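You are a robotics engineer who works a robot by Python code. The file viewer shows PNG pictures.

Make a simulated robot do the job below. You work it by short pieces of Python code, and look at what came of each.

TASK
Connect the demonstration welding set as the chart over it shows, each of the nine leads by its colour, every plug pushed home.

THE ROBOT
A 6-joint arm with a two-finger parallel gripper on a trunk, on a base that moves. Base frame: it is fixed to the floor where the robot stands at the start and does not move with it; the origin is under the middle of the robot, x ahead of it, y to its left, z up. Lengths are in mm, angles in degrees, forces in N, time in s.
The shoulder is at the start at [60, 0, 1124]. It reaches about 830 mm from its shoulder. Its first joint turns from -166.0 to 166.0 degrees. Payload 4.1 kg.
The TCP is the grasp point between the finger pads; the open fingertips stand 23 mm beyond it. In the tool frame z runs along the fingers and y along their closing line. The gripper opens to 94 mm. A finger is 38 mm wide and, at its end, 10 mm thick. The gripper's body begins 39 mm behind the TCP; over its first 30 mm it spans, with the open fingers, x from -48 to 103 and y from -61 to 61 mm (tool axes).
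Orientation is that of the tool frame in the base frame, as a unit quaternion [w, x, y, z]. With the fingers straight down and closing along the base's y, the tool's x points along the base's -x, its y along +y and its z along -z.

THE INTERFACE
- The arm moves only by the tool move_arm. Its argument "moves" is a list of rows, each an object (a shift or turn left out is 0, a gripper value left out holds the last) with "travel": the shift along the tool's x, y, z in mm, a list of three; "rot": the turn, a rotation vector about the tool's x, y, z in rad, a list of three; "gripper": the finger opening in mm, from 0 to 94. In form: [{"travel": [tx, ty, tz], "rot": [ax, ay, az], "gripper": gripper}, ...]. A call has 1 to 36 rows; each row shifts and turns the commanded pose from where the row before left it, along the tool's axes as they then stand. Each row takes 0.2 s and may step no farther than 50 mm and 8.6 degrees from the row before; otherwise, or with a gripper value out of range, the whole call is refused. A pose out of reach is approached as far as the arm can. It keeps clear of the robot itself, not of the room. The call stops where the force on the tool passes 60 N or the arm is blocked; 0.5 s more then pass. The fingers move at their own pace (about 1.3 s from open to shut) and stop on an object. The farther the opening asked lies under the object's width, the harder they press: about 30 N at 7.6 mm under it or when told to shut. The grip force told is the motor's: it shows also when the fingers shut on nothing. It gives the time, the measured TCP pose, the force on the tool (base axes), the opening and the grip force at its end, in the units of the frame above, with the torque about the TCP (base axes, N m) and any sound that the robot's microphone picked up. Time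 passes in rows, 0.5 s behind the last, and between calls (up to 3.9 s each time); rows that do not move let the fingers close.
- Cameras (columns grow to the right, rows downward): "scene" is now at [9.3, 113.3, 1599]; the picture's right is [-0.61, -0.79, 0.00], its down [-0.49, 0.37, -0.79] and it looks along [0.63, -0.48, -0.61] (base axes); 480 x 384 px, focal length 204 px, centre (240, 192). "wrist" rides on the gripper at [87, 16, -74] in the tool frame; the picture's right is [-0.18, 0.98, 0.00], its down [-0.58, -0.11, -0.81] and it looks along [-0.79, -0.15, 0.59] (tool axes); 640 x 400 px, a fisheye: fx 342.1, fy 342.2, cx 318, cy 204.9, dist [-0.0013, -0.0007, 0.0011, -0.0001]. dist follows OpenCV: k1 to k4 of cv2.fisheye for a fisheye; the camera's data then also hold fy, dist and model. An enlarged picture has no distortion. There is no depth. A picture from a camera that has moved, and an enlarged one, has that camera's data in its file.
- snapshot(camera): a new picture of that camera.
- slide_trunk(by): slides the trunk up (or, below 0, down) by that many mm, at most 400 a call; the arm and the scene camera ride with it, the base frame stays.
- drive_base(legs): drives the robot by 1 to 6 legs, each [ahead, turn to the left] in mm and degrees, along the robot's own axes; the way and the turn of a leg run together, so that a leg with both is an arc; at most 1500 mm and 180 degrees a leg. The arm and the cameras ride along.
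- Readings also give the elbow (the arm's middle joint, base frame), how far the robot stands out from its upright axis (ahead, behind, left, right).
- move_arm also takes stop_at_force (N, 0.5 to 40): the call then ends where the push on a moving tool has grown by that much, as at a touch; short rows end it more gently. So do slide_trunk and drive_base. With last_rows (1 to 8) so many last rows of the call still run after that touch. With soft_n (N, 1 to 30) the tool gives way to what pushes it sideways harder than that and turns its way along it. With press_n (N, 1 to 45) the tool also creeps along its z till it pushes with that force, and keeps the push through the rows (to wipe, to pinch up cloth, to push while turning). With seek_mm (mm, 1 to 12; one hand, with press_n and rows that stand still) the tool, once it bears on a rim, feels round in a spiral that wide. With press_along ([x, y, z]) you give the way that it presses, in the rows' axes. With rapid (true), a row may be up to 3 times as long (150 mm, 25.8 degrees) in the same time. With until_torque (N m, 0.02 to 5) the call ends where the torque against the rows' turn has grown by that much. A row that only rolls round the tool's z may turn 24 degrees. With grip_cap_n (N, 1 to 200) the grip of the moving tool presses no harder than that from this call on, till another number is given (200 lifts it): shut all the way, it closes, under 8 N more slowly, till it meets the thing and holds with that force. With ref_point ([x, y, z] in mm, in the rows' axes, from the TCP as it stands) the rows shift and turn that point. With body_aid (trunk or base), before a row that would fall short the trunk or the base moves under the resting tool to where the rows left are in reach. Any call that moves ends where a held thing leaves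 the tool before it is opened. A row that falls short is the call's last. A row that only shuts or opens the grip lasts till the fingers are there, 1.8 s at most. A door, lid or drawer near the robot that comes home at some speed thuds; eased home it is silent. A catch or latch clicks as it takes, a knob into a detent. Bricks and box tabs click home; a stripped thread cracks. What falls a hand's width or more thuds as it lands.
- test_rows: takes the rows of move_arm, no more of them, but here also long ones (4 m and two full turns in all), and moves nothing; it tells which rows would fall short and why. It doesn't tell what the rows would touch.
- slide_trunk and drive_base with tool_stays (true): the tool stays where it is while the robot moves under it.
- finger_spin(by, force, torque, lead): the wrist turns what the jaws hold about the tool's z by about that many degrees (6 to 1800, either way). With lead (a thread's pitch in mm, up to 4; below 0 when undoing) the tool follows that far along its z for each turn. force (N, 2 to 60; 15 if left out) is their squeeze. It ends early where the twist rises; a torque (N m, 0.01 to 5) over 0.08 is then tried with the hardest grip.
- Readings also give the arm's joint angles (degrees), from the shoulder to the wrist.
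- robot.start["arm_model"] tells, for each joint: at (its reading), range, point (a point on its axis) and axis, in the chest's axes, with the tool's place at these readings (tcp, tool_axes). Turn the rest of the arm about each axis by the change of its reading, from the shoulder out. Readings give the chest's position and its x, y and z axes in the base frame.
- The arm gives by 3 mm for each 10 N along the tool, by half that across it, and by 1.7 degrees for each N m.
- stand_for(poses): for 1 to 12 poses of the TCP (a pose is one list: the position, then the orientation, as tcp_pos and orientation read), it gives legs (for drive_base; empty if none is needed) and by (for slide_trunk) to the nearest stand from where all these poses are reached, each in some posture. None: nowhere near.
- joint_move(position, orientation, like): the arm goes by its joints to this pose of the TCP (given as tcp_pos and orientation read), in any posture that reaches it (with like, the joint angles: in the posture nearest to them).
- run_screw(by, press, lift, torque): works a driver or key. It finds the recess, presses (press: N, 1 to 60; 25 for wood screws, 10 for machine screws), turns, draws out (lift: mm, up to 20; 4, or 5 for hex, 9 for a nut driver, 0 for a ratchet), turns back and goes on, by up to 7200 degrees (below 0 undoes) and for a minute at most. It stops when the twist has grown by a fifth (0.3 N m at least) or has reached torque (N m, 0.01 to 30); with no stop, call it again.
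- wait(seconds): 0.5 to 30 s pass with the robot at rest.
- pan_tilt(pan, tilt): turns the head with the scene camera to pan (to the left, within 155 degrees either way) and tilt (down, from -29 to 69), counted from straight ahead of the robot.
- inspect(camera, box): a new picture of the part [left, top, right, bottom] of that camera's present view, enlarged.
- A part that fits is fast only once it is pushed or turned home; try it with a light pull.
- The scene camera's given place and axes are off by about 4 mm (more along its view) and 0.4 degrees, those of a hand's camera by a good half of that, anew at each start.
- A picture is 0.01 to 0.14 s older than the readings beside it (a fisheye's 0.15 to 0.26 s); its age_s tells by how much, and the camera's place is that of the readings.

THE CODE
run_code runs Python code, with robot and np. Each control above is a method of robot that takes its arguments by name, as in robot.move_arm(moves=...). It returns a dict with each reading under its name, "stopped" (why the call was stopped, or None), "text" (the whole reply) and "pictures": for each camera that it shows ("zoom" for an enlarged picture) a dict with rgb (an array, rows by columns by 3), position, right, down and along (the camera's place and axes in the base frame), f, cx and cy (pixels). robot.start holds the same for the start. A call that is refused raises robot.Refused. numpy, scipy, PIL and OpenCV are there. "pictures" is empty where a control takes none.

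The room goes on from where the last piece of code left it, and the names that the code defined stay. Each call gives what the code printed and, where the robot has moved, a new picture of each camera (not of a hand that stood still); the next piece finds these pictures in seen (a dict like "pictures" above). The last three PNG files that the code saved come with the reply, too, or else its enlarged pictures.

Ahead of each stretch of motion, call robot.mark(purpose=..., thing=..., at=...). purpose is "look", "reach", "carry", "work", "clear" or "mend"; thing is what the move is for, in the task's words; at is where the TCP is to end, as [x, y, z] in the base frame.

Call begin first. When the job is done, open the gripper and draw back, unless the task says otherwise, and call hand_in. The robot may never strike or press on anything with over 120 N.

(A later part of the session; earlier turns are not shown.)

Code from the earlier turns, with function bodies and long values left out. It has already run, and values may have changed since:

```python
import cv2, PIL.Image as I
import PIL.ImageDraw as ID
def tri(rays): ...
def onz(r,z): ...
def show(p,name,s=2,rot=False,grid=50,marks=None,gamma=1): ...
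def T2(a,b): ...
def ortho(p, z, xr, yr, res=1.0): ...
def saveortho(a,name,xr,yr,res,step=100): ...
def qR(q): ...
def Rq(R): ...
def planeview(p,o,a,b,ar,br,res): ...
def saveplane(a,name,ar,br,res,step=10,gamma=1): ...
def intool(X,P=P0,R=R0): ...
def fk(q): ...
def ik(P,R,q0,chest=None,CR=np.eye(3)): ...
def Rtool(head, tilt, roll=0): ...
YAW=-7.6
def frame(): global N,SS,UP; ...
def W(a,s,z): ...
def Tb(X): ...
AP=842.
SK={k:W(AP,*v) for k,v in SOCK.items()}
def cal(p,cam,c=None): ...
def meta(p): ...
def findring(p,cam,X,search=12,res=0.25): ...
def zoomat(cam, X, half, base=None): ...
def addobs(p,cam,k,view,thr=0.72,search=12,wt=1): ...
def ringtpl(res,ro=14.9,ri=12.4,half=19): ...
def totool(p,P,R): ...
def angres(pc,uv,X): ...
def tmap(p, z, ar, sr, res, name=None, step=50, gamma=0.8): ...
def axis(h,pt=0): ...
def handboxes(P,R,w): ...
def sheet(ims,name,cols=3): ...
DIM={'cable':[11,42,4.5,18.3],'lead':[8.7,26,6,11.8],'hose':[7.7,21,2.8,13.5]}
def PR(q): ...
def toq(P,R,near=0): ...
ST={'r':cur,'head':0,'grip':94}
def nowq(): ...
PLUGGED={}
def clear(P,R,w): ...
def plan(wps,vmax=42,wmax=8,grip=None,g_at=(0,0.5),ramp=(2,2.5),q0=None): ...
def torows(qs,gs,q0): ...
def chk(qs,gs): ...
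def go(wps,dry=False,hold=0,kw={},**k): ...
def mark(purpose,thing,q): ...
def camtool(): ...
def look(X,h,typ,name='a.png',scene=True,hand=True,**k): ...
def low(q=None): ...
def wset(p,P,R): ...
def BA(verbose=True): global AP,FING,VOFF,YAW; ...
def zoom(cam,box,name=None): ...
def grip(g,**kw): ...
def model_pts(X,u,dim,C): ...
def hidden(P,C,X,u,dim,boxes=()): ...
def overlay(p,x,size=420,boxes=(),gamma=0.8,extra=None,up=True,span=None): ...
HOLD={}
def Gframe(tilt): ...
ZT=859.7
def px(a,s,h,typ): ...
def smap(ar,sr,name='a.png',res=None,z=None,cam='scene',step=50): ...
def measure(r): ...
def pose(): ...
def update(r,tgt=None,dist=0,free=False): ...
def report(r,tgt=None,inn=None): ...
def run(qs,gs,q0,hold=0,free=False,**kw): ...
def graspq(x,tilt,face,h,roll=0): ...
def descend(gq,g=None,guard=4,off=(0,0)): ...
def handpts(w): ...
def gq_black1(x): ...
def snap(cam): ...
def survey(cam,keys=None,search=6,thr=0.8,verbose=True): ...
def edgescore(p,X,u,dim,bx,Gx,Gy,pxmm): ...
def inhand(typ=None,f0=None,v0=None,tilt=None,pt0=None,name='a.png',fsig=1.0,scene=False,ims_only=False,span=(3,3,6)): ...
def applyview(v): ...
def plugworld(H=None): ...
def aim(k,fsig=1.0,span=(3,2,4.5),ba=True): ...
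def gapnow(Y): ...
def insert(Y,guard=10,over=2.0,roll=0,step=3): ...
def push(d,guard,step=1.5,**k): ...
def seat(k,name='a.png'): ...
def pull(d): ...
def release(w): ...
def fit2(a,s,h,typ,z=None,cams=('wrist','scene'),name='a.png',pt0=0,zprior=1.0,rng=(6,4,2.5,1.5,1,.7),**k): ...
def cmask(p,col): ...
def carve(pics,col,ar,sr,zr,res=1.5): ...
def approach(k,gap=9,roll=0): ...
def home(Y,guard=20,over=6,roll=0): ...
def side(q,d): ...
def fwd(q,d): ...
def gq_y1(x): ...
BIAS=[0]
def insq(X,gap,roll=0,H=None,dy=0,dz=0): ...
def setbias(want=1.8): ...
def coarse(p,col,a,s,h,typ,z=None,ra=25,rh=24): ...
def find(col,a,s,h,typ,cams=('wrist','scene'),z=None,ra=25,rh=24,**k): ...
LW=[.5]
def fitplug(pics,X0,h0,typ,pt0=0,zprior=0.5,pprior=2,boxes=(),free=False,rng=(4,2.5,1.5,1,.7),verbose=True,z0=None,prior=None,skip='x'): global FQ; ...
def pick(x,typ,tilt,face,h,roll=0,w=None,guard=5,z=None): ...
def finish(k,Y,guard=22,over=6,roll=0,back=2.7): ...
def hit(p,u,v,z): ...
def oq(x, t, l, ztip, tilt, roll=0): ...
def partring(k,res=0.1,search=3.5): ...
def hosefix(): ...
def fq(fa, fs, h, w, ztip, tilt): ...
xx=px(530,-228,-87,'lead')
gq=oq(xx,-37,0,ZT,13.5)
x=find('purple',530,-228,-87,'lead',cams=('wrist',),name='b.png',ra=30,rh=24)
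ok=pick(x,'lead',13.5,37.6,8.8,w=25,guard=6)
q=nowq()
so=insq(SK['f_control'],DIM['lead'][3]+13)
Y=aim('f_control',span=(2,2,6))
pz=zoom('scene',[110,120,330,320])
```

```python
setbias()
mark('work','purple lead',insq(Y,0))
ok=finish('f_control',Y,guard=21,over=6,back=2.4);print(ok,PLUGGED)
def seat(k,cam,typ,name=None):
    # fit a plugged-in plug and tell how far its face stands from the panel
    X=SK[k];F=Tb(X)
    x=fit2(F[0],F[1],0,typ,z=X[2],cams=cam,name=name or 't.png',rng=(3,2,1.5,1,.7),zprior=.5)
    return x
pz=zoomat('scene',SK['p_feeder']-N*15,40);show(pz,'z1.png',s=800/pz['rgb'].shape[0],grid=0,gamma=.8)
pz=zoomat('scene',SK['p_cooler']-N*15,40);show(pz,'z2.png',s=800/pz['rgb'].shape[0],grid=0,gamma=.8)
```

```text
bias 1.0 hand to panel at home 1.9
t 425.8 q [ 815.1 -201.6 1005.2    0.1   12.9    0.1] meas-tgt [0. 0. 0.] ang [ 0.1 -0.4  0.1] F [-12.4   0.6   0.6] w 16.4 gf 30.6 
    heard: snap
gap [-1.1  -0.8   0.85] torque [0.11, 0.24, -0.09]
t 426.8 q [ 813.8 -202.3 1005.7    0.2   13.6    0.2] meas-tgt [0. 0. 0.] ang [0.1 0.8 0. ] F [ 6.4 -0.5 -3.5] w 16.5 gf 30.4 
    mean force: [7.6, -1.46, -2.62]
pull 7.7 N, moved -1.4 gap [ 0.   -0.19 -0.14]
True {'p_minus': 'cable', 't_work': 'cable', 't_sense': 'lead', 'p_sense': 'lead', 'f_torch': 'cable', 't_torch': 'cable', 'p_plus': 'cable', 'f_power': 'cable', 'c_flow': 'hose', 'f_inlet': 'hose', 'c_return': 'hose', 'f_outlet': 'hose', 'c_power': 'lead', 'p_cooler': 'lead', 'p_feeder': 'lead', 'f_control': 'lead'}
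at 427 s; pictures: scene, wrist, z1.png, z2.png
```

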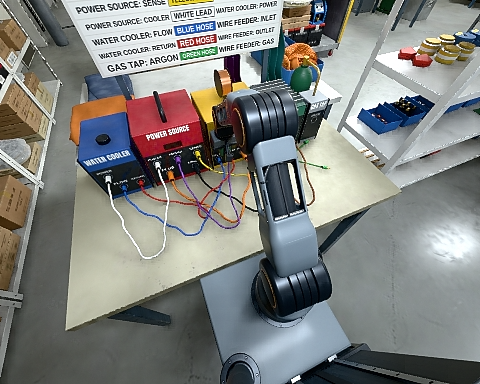

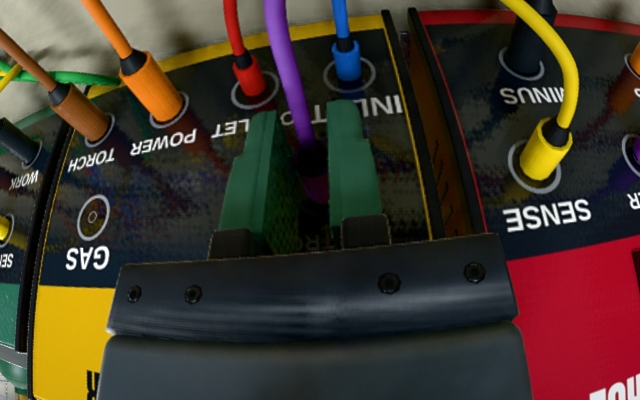

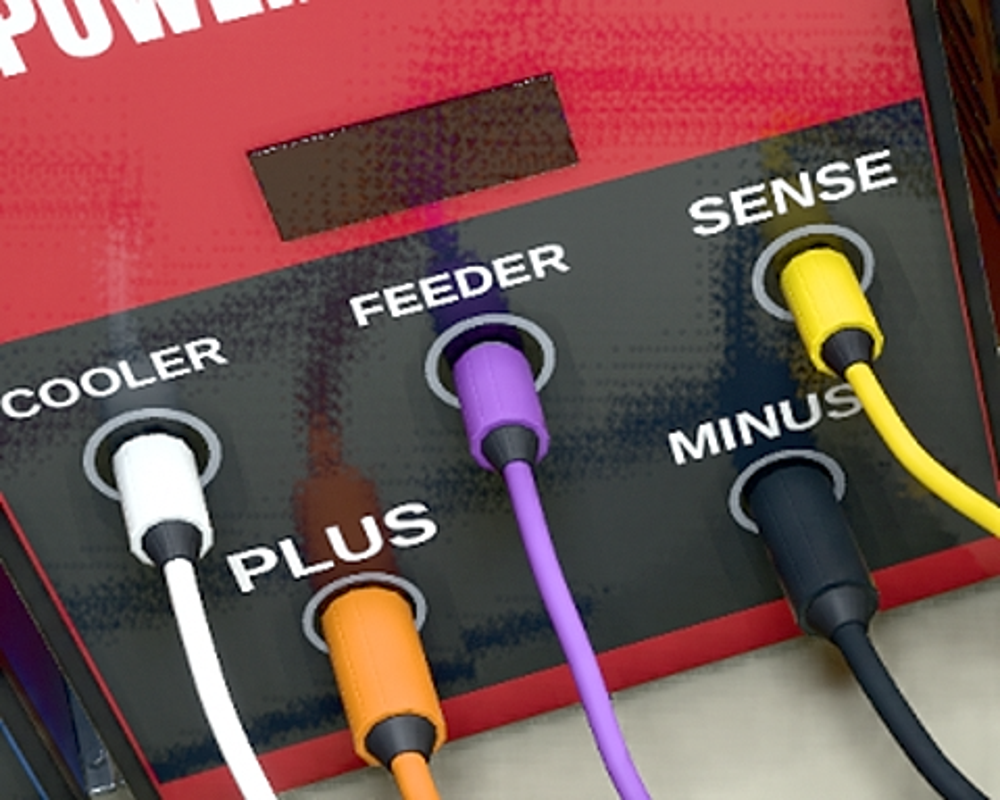

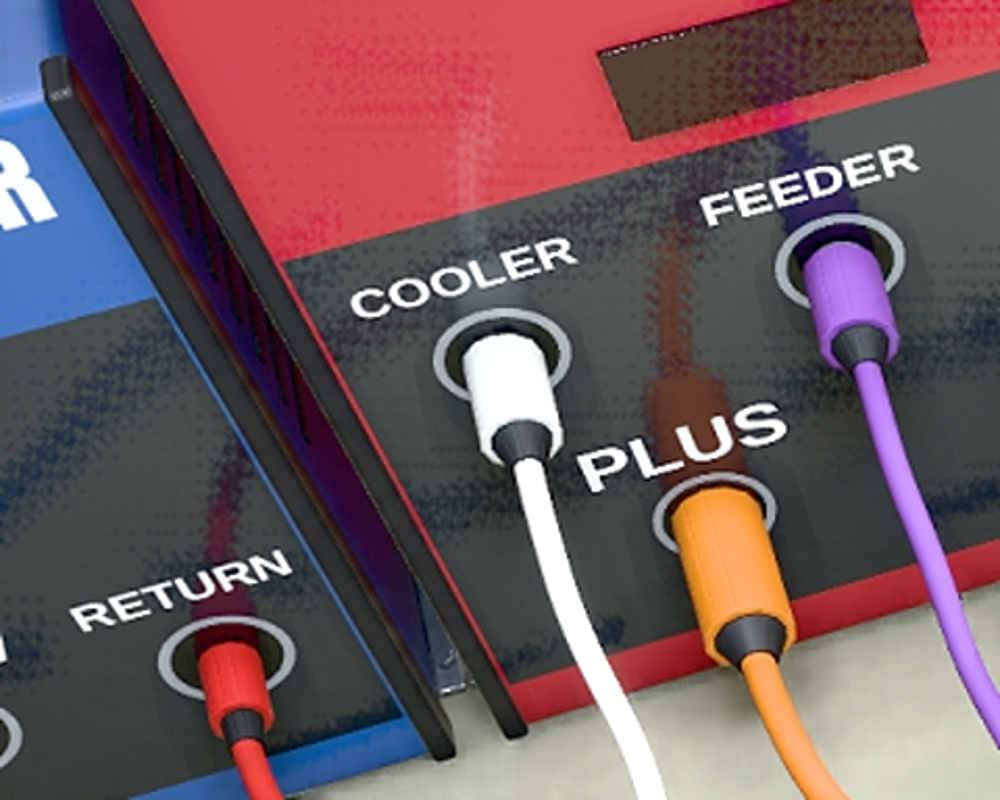

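```python
q=nowq();BIAS[0]=0
mark('clear','purple lead',q+[-50,-10,55,0,0,0])
r=run([q+[2,0,0,0,0,0]]*2,[31,31],q,free=True)
r=go([q+[-14,0,32,0,0,0],q+[-50,-10,55,0,0,0]],vmax=24)
ims=[]
for k in ['p_feeder','p_sense','p_cooler']:
    pz=zoomat('wrist',SK[k]-N*12,26)
    if pz is None: print(k,'not seen');continue
    show(pz,'t.png',s=560/pz['rgb'].shape[0],grid=0,gamma=.7,rot=True);ims.append(I.open('t.png').copy())
S=I.new('RGB',(sum(i.width for i in ims),560));o=0
for i in ims: S.paste(i,(o,0));o+=i.width
S.save('c.png')
```

```text
t 427.7 q [ 813.1 -200.6 1006.     0.2   13.7    0.1] meas-tgt [0. 0. 0.] ang [-0.   0.1 -0. ] F [-0.5 -0.2 -0.8] w 31.3 gf 0.1 
rows 6 min panel gap 4.3 table gap 125.2 ik err 0.0 
 j min [ 4. 24.  0. 90.  2. 40. -8.] max [  6.  36.   0. 100.   2.  42.  -5.] end [  6.  24.   0. 100.   2.  42.  -8.]
t 429.4 q [ 763.5 -213.2 1061.5    0.2   13.7    0.1] meas-tgt [-0.5 -1.8  1.6] ang [-0.  0. -0.] F [-0.6  0.2 -0.1] w 31.3 gf 0.0 
p_cooler not seen
at 429 s; pictures: scene, wrist, t.png, c.png
```

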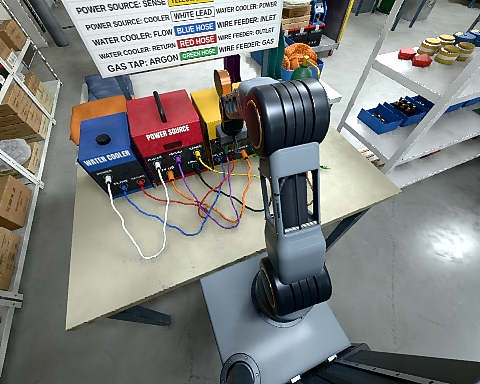

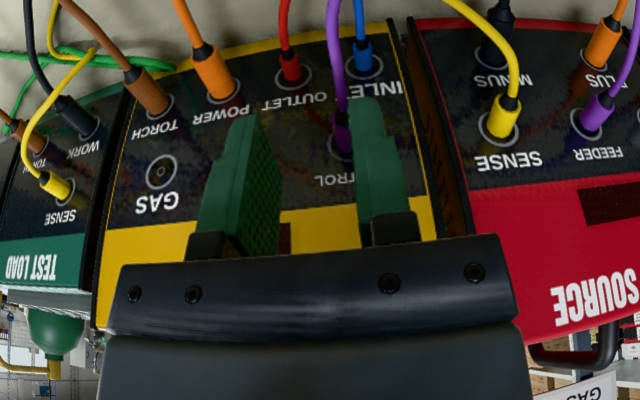

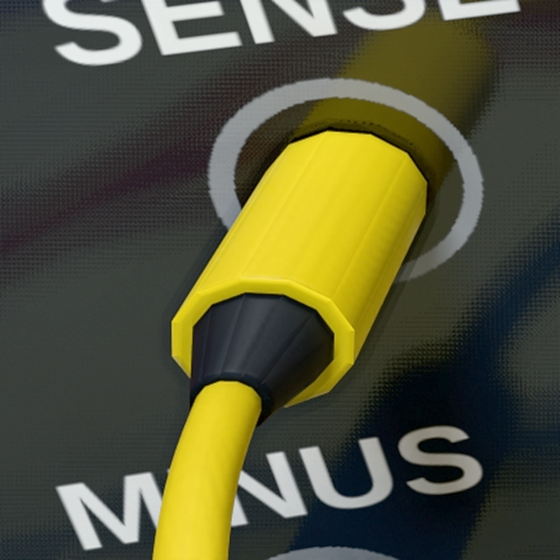

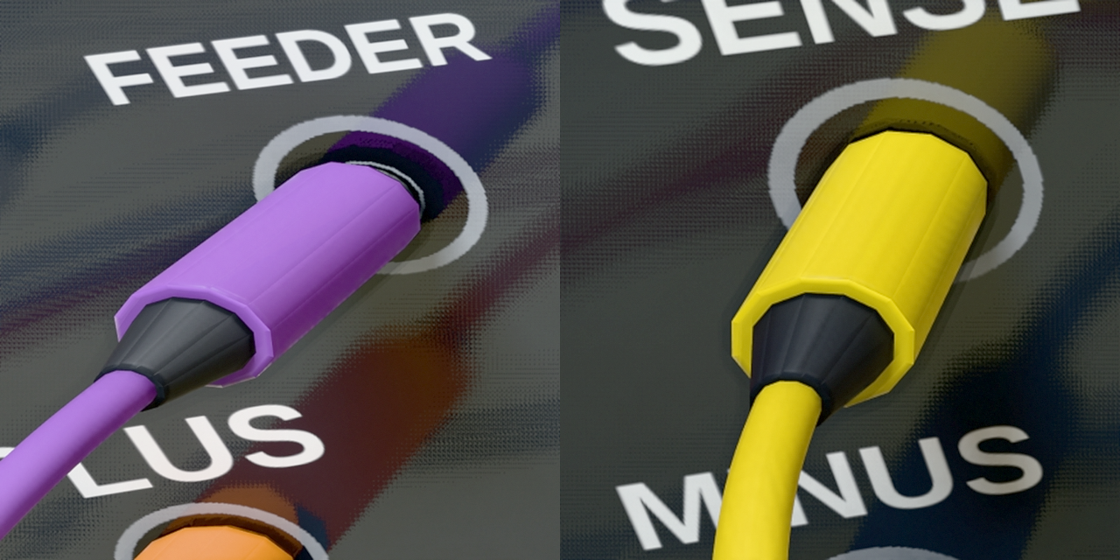

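```python
import inspect as _ins
print(np.round(nowq(),1))
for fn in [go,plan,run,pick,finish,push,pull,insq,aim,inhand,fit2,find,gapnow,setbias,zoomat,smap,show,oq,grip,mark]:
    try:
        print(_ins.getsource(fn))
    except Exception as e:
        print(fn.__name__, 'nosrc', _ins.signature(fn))
```

```text
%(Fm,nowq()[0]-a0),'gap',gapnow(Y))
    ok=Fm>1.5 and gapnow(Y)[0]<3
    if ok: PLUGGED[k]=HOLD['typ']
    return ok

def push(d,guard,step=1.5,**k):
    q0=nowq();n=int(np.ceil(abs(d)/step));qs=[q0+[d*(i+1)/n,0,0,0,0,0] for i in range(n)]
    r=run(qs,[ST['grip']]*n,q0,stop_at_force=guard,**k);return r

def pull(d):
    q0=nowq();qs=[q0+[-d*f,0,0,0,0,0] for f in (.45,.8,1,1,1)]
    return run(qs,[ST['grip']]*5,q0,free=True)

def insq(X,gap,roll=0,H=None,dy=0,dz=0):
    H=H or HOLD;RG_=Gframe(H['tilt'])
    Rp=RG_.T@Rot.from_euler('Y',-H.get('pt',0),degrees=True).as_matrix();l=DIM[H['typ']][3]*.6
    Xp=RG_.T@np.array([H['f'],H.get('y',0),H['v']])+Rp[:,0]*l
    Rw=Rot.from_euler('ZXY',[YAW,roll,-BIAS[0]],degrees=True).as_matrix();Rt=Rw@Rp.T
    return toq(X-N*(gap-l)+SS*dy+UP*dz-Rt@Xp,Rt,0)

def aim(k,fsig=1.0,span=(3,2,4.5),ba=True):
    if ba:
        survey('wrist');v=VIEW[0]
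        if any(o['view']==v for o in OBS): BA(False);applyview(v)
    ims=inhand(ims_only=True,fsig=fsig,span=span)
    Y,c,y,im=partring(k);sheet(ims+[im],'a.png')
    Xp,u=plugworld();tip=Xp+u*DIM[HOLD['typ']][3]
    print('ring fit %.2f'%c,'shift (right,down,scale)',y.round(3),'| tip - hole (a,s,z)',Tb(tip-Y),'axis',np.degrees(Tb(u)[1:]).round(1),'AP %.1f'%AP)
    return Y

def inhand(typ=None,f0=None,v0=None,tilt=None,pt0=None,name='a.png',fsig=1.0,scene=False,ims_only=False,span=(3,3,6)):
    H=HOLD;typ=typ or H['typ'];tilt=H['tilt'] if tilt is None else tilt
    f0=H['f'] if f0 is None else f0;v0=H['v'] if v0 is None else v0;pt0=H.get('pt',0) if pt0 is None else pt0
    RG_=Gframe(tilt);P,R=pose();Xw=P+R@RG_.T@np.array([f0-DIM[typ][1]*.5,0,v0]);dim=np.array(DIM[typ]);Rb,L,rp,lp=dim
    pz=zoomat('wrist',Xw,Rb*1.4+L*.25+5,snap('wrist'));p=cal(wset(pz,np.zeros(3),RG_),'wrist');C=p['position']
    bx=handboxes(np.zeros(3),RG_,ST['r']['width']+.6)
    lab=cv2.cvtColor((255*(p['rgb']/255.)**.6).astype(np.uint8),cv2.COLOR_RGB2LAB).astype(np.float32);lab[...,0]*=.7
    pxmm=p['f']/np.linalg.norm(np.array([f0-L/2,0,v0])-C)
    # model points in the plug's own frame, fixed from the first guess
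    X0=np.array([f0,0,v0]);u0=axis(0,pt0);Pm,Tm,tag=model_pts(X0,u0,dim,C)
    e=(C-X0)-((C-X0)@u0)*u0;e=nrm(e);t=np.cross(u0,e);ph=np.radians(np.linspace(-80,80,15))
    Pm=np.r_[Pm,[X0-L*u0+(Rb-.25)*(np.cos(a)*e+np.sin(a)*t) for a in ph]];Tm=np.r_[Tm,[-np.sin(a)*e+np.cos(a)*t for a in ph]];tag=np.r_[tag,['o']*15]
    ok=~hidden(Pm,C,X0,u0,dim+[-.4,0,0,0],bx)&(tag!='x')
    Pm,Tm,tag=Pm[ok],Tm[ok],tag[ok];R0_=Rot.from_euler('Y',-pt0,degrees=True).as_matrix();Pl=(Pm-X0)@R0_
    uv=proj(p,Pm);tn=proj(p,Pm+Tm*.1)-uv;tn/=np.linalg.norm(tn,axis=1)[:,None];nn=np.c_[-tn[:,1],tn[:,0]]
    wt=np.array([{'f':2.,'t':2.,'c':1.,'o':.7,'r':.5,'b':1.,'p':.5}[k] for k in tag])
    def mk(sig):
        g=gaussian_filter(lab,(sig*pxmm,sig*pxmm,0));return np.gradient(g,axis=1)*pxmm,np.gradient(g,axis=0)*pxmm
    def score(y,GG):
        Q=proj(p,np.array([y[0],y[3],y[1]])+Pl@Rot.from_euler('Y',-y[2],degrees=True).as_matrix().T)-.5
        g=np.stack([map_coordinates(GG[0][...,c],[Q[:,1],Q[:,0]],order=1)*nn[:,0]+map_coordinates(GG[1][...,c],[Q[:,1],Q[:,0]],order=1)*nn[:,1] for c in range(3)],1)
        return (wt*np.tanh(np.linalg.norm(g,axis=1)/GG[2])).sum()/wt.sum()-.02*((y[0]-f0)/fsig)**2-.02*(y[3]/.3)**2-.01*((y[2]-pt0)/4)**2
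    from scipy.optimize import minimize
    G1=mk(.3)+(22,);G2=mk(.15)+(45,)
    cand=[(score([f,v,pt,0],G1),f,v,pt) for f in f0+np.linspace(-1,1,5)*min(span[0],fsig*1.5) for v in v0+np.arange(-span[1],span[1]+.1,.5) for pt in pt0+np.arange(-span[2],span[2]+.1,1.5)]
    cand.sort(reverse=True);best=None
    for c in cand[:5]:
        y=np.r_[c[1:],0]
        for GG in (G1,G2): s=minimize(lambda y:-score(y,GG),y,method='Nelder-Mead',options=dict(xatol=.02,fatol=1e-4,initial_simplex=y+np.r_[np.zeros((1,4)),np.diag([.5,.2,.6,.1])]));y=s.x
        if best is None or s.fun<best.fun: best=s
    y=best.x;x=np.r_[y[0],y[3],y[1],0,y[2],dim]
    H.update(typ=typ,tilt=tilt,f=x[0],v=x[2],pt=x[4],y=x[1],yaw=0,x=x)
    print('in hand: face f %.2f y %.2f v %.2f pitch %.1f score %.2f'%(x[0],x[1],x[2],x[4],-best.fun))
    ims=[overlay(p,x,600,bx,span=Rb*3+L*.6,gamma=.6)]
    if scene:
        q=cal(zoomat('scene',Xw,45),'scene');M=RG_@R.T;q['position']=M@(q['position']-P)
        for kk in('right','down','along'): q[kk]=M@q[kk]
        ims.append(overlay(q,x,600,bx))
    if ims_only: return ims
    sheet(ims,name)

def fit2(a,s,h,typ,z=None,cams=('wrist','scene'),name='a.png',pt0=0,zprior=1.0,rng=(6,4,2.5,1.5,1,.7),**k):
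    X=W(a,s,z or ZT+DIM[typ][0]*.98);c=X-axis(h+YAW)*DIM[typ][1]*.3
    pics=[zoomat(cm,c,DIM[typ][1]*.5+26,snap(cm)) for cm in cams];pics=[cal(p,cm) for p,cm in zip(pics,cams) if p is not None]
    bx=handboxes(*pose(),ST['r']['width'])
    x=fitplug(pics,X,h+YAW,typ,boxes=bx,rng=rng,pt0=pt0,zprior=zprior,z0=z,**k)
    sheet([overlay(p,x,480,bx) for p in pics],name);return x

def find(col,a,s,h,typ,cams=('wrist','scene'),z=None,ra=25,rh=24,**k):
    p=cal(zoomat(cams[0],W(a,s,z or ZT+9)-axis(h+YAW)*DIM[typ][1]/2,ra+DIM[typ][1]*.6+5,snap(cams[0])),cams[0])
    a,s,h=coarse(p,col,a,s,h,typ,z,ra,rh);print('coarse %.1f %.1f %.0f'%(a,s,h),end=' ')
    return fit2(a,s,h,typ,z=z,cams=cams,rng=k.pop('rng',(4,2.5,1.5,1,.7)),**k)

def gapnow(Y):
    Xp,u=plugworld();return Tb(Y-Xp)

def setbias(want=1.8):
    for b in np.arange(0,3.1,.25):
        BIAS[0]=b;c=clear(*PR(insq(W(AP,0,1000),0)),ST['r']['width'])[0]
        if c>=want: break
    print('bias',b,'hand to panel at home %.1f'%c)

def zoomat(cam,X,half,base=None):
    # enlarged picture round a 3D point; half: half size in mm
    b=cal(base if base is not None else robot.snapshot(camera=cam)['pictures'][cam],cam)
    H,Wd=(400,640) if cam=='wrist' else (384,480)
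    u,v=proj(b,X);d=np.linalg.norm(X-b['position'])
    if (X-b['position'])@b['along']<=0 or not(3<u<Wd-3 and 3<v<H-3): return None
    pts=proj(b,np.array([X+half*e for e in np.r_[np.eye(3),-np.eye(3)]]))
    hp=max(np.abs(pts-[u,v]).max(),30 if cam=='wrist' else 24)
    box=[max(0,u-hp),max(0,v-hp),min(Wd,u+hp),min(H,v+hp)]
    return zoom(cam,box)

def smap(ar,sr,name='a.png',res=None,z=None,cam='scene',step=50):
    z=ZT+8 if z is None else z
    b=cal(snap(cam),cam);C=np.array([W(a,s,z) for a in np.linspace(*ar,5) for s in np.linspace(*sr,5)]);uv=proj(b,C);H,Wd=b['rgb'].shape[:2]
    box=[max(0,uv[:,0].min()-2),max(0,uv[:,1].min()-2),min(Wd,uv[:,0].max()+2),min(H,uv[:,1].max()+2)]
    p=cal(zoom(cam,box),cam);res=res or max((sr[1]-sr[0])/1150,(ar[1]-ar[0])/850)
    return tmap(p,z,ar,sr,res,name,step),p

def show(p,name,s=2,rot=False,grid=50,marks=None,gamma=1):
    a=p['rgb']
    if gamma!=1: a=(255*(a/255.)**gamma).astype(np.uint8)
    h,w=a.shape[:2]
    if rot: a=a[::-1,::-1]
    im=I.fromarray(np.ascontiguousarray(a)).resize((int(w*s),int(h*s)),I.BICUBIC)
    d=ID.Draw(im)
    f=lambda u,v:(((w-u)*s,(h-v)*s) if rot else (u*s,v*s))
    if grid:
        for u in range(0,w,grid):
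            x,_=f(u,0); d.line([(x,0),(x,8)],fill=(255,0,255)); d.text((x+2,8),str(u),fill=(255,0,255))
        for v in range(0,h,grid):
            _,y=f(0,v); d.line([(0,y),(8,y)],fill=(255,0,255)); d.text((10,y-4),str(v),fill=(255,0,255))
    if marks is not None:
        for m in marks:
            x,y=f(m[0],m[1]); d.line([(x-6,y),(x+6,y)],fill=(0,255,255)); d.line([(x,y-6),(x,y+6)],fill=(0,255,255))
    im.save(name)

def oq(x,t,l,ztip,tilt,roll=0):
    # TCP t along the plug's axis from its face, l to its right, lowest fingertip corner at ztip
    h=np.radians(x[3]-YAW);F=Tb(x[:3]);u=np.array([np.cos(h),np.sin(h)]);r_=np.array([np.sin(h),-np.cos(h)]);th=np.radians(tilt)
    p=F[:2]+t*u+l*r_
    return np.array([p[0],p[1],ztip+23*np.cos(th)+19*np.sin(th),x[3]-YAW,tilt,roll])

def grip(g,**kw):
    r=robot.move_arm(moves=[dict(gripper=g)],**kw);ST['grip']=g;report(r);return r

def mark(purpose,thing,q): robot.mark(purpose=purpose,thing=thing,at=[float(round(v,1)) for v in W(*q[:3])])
at 429 s; pictures: none, as the robot has not moved
```

```python
print(np.round(nowq(),1))
p=zoomat('wrist',SK['p_feeder']-N*12,45); show(p,'a.png',s=1.4,grid=0,rot=True,gamma=.7)
p=zoomat('scene',SK['p_feeder']-N*12,90); show(p,'b.png',s=1.6,grid=0,gamma=.7)
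smap((400,870),(-880,450),'c.png')
```

```text
[ 763.5 -213.2 1061.5    0.2   13.7    0.1]
at 429 s; pictures: a.png, b.png, c.png
```

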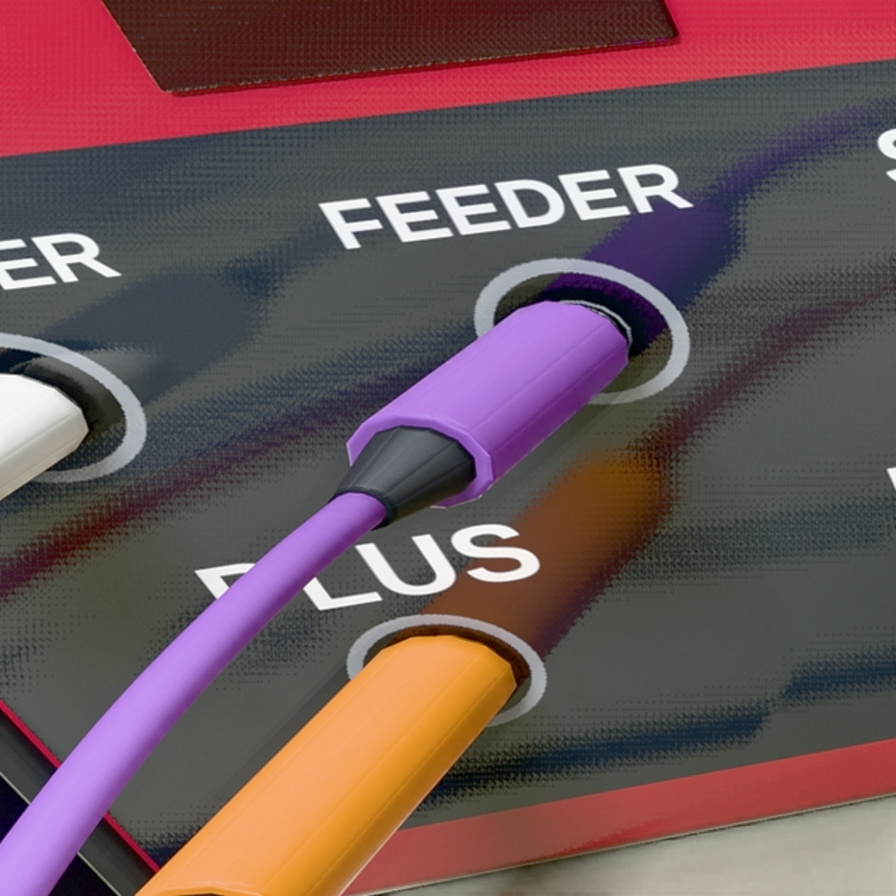

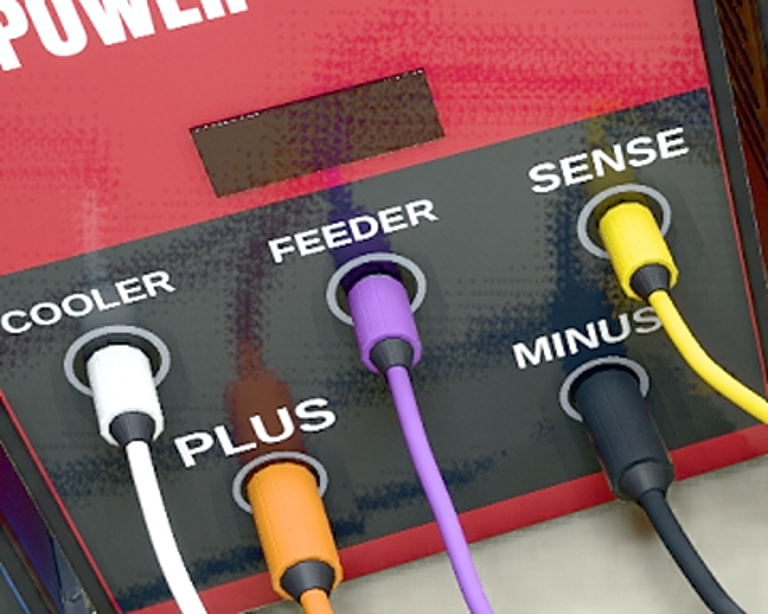

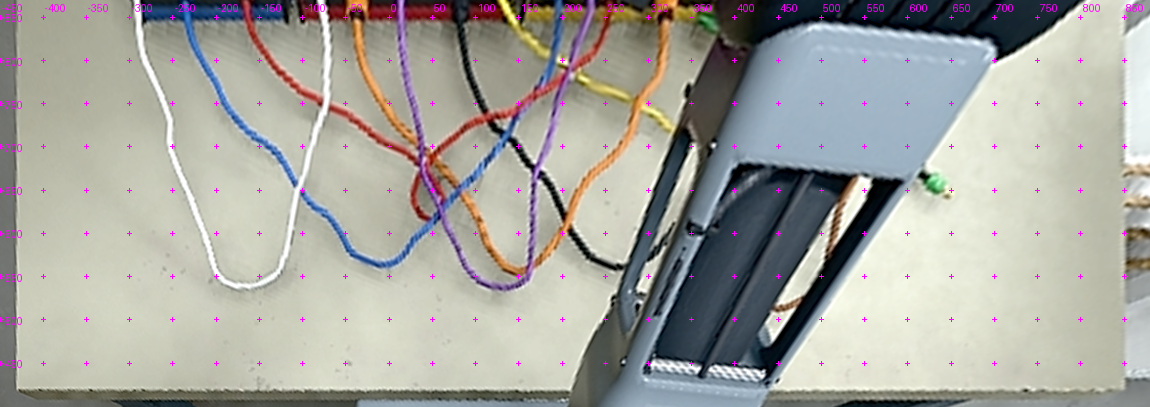

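```python
print({k:np.round(Tb(v),1) for k,v in SK.items()})
LW[0]=.15
x=fit2(AP-2,-17,0,'lead',z=987.4,name='a.png',zprior=1.0,rng=(2.5,1.5,1,.7))
print(np.round(Tb(x[:3]),2),x[3]-YAW,x[4:])
```

```text
{'c_power': array([851.3, 243.6, 987.4]), 'c_flow': array([851.3, 218.5, 917.3]), 'c_return': array([851.3, 153.4, 917.3]), 'p_cooler': array([851.3,  63.4, 987.4]), 'p_feeder': array([851.3, -16.7, 987.4]), 'p_sense': array([851.3, -96.6, 987.4]), 'p_plus': array([851.3,  33.5, 917.3]), 'p_minus': array([851.3, -76.6, 917.3]), 'f_inlet': array([ 851.3, -183.7,  917.3]), 'f_outlet': array([ 851.3, -239.6,  917.3]), 'f_power': array([ 851.3, -299.6,  917.3]), 'f_torch': array([ 851.3, -363.6,  917.3]), 'f_control': array([ 851.3, -201.7,  987.3]), 'f_gas': array([ 851.3, -346.6,  987.4]), 't_sense': array([ 851.3, -466.6,  987.4]), 't_work': array([ 851.3, -456.7,  917.3]), 't_torch': array([ 851.3, -546.7,  917.3]), 'g_argon': array([ 851.3, -661.8,  987.3])}
face [848.54 -16.13 988.8 ] head(table) -1.6 pitch 1.3  n 151 med 0.11
[848.54 -16.13 988.8 ] -1.5981070673302122 [ 1.33  8.85 26.3   5.9  11.5 ]
at 429 s; pictures: a.png
```

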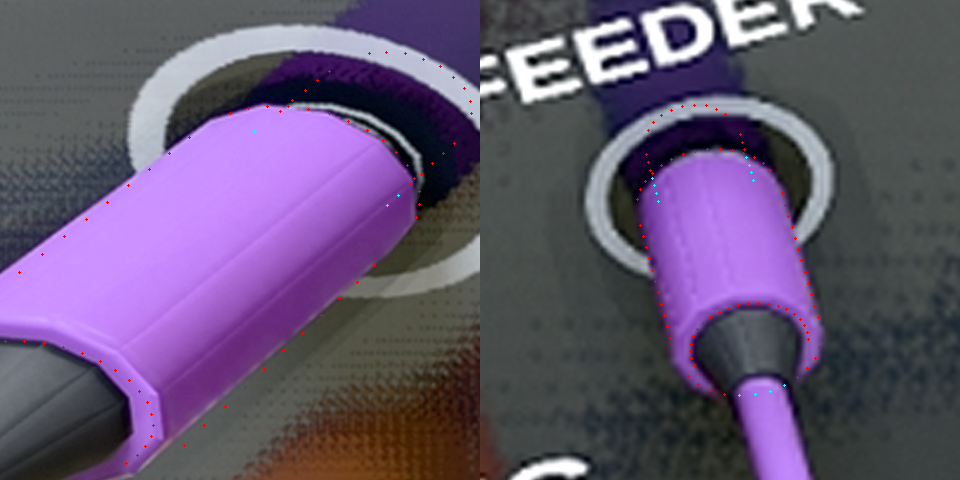

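```python
qa=[809,-16.5,1040,0,13.7,0]
mark('mend','purple lead plug at FEEDER (tugged out a little)',[811.5,-16.5,1005.8])
r=go([[790,-90,1058,0,13.7,0],qa],vmax=40)
x=fit2(AP-2.8,-16.5,0,'lead',z=987.6,name='a.png',zprior=1.0,rng=(2.5,1.5,1,.7))
Y,c,y,im=partring('p_feeder');print(Tb(Y),c)
p=zoomat('wrist',SK['p_plus']-N*8,30); show(p,'b.png',s=1.2,grid=0,rot=True,gamma=.7)
```

```text
rows 8 min panel gap 7.3 table gap 153.5 ik err 0.0 
 j min [-17.  24.   0.  84.  -5.  42.  -6.] max [  4.  37.   0. 100.   2.  46.  20.] end [-17.  37.   0.  84.  -5.  46.  20.]
t 431.6 q [ 809.6  -16.6 1039.4   -0.    13.6   -0.1] meas-tgt [ 1.3 -0.2 -1.3] ang [-0.  -0.1 -0.1] F [ 0.7 -0.3  0.9] w 31.3 gf 0.1 
face [848.15 -16.39 988.43] head(table) -2.1 pitch -0.2  n 146 med 0.07
[851.34 -17.21 987.93] 0.38761548392663364
at 432 s; pictures: scene, wrist, a.png, b.png
```

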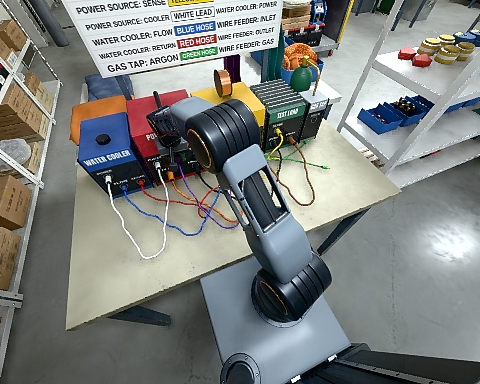

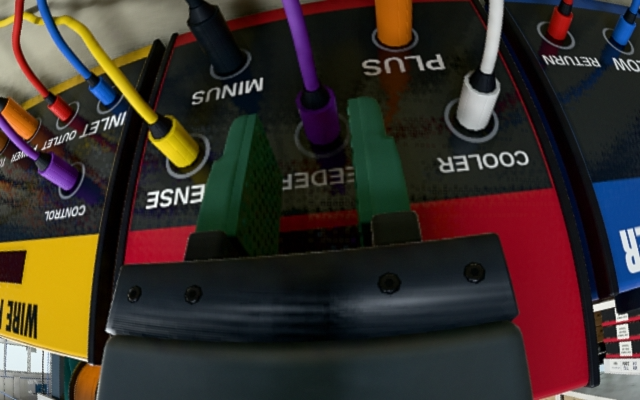

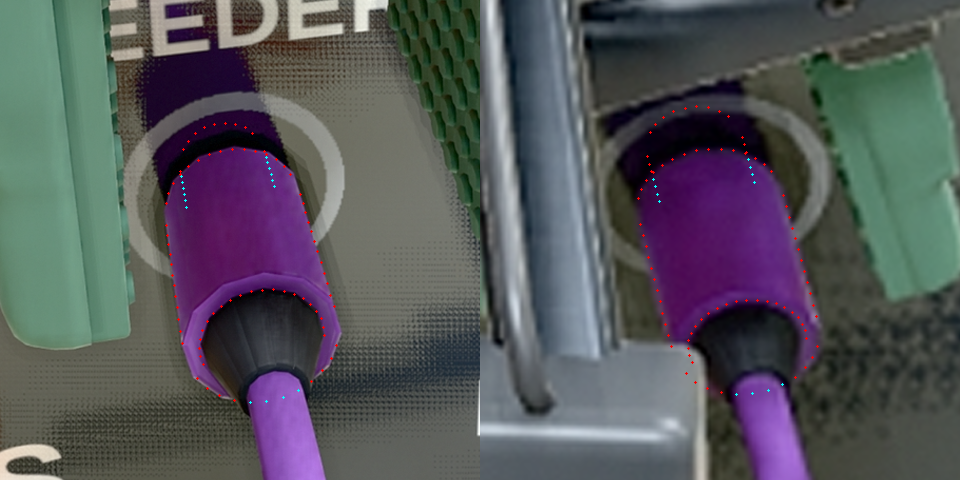

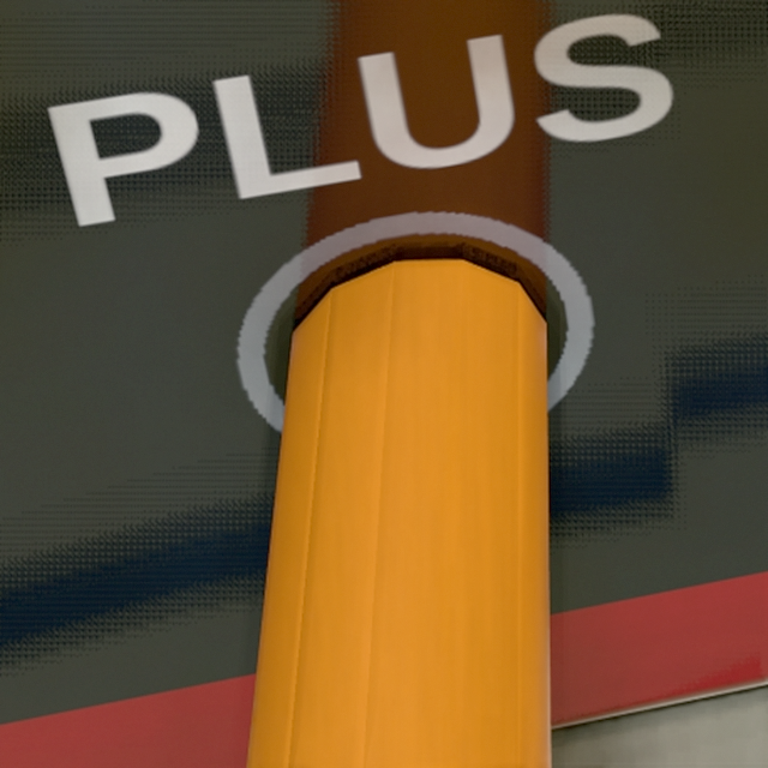

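```python
def gapsheet(keys,name='a.png',half=16,cam='wrist',sz=400):
    b=snap(cam);ims=[]
    for k in keys:
        p=zoomat(cam,SK[k]-N*2,half,b)
        if p is None: continue
        a=(255*(p['rgb']/255.)**.6).astype(np.uint8)
        if cam=='wrist': a=a[::-1,::-1]
        im=I.fromarray(np.ascontiguousarray(a)).resize((sz,sz),I.BICUBIC);ID.Draw(im).text((4,4),k,fill=(255,255,0));ims.append(im)
    n=len(ims);c=min(3,n);rr=(n+c-1)//c;S=I.new('RGB',(sz*c,sz*rr))
    for i,im in enumerate(ims): S.paste(im,(sz*(i%c),sz*(i//c)))
    S.save(name)
gapsheet(['p_cooler','p_feeder','p_sense','p_plus','p_minus','f_control','c_return','f_inlet','f_outlet'])
```

```text
at 432 s; pictures: a.png
```

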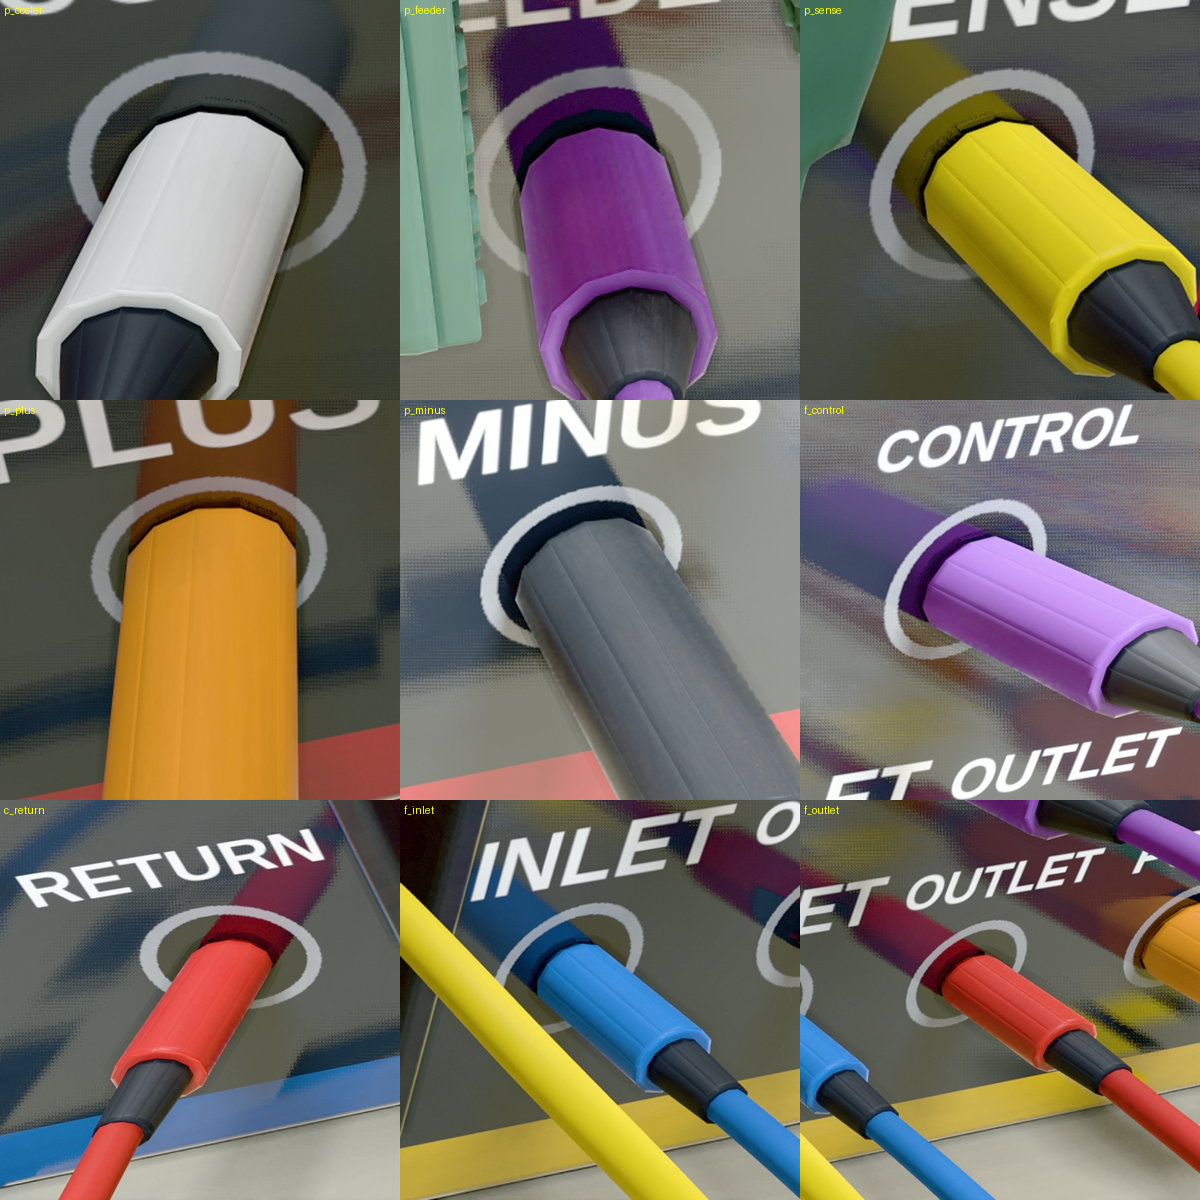

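```python
gq=np.array([811.0,-16.4,1006.3,0,13.7,0])
r=descend(gq,29,guard=5)
if not r['stopped']:
    r=grip(0)
    HOLD.clear();inhand('lead',37.2,-18.4,13.7,0,fsig=1.5,span=(2,2,3))
    print(gapnow(Y),clear(*pose(),ST['r']['width']))
```

```text
t 433.6 q [ 810.9  -16.8 1006.1   -0.    13.6    0. ] meas-tgt [-0.2 -1.1 -0.5] ang [-0.  -0.1  0. ] F [ 0.2  0.1 -0.6] w 28.7 gf 0.1 
t 434.3 q [ 810.9  -16.8 1006.1   -0.    13.6    0. ]  F [-0.5  0.  -0.3] w 16.3 gf 30.0 
    mean force: [-0.5, 0.09, -0.15]
in hand: face f 37.64 y 0.02 v -17.89 pitch -0.1 score 0.82
[ 2.77 -0.44 -0.28] (np.float64(5.253511983089766), np.float64(119.59906497452107))
at 434 s; pictures: scene, wrist, a.png
```

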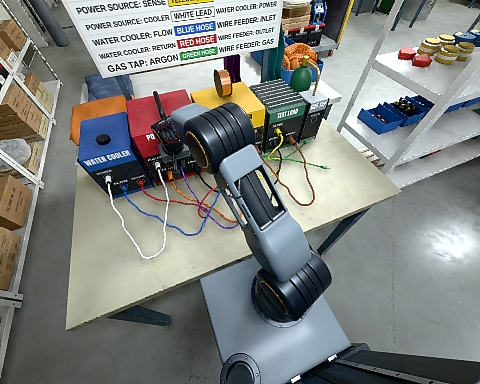

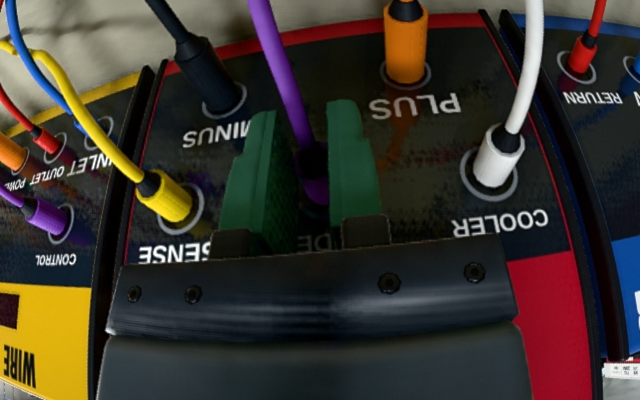

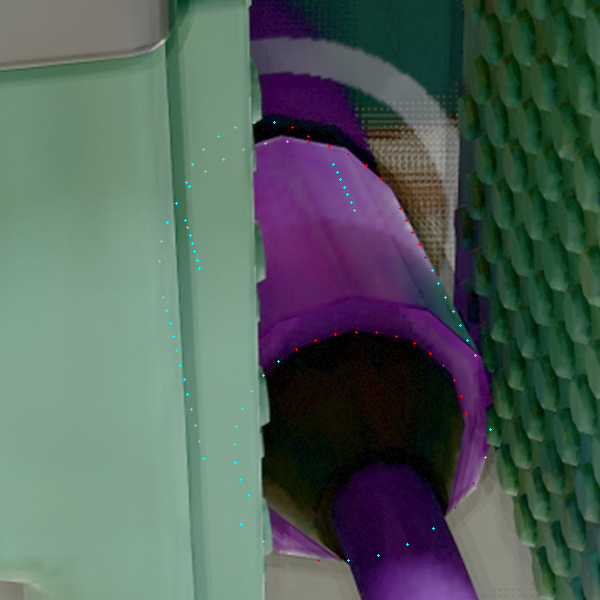

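```python
mark('work','purple lead plug at FEEDER',[814,-16.8,1006.1])
r=push(9,21,step=2.25);print(r['text'][-400:]);print(gapnow(Y))
if 'snap' in r['text'] or 'click' in r['text']:
    F=-Tb(r['ft_force'])[0];a0=nowq()[0]
    r=pull((9-2.8+2.4) if not r['stopped'] else max(F,0)/2.2+2);print(gapnow(Y),nowq()[0]-a0)
```

```text
t 435.4 q [ 817.7  -16.8 1006.1   -0.    13.4   -0. ] meas-tgt [-7.1 -0.1  0. ] ang [-0.  -0.3 -0.1] F [-14.7  -0.    1. ] w 16.3 gf 30.4 
6, -5.3, 44.1, 19.7]
elbow: [469.2, -162.7, 1336.1]
joints allow a turn about the tool's z of: [150.0, -190.0]
trunk travel left (down, up): [-554.0, 36.0]
robot x, y, heading: [181.7, -191.9, -8.1]
stands out: [645.0, 255.0, 271.0, 268.0]
chest position: [178.7, -189.5, 1123.5]
chest axes: [[0.9908, -0.1354, 0.0016], [0.1354, 0.9908, -0.0001], [-0.0016, 0.0003, 1.0]]
head pan, tilt: [-22.0, 55.0]
[-3.95 -0.37 -0.11]
at 435 s; pictures: scene, wrist
```

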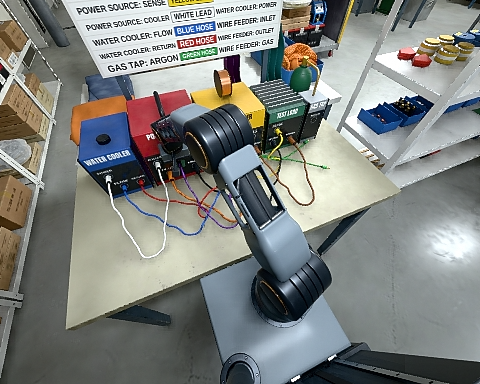

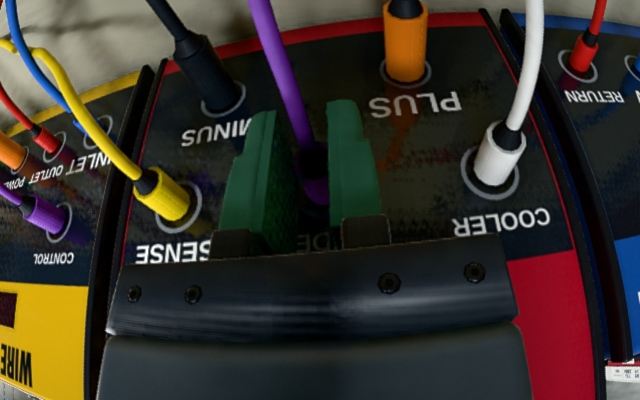

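```python
print(r['text'][:700]);print(Tb(np.array(r['tcp_pos'])),nowq())
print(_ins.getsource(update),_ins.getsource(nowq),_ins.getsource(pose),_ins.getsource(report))
p=zoomat('wrist',SK['p_feeder']-N*2,16); show(p,'a.png',s=1.3,grid=0,rot=True,gamma=.55)
```

```text
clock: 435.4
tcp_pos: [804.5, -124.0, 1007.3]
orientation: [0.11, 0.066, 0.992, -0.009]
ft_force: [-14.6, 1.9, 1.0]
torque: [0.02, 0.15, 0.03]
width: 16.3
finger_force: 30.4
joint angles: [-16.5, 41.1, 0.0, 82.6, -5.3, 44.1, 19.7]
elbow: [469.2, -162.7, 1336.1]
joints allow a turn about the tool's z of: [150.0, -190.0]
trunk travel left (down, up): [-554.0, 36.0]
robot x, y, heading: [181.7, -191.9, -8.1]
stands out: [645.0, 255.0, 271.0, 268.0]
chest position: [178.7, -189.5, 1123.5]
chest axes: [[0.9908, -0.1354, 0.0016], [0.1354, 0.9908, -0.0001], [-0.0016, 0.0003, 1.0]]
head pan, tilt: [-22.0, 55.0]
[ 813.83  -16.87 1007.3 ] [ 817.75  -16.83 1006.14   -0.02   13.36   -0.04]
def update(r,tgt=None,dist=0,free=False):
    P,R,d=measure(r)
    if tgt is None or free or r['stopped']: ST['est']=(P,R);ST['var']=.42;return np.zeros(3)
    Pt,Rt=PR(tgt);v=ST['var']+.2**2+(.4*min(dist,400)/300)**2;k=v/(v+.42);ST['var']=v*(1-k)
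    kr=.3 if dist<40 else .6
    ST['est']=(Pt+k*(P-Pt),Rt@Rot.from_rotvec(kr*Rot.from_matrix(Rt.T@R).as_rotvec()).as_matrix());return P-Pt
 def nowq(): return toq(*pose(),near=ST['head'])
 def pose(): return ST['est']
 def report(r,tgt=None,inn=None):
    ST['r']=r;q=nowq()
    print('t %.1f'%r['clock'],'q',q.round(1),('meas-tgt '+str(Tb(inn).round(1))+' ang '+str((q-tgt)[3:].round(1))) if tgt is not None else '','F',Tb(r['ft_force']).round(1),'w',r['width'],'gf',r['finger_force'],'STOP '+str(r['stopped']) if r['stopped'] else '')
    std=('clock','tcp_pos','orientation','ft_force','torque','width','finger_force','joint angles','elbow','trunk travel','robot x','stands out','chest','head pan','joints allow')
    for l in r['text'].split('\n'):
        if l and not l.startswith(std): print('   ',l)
at 435 s; pictures: a.png
```

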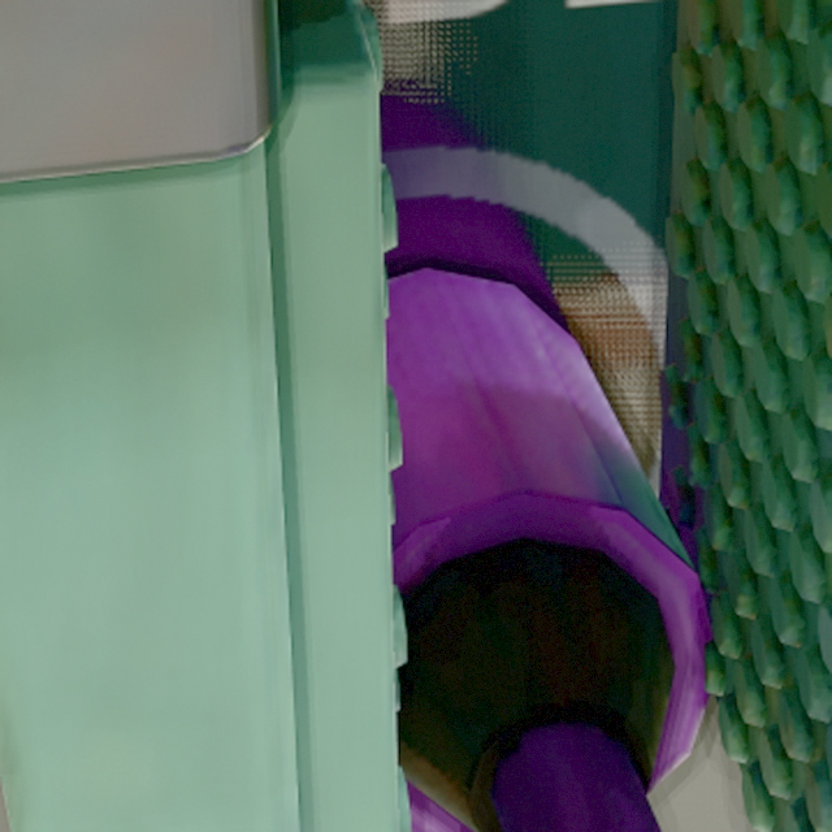

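```python
update(r,free=True)
r=push(3,12);update(r,free=True);print(nowq(),gapnow(Y),r['ft_force'])
a0=nowq()[0];F=-Tb(r['ft_force'])[0]
r=pull(F/2.4+2.6);print('moved',nowq()[0]-a0,gapnow(Y))
p=zoomat('wrist',SK['p_feeder']-N*2,16); show(p,'a.png',s=1.3,grid=0,rot=True,gamma=.55)
```

```text
t 436.0 q [ 814.6  -16.8 1006.4   -0.    12.7   -0.2] meas-tgt [-2.5  0.3  0.5] ang [ 0.  -0.1 -0. ] F [-21.5  -0.2   2.8] w 16.3 gf 30.0 
[ 813.4   -16.6  1006.64    0.     12.44   -0.18] [ 0.7  -0.58 -0.  ] [-21.3, 2.6, 2.8]
t 437.1 q [ 813.9  -17.  1005.7   -0.    13.6    0. ] meas-tgt [0. 0. 0.] ang [-0.   1.1  0.2] F [5.9 0.4 0.5] w 16.3 gf 30.0 
    mean force: [5.74, -0.36, 0.29]
moved 0.4701373930057571 [-0.13 -0.26  0.19]
at 437 s; pictures: scene, wrist, a.png
```

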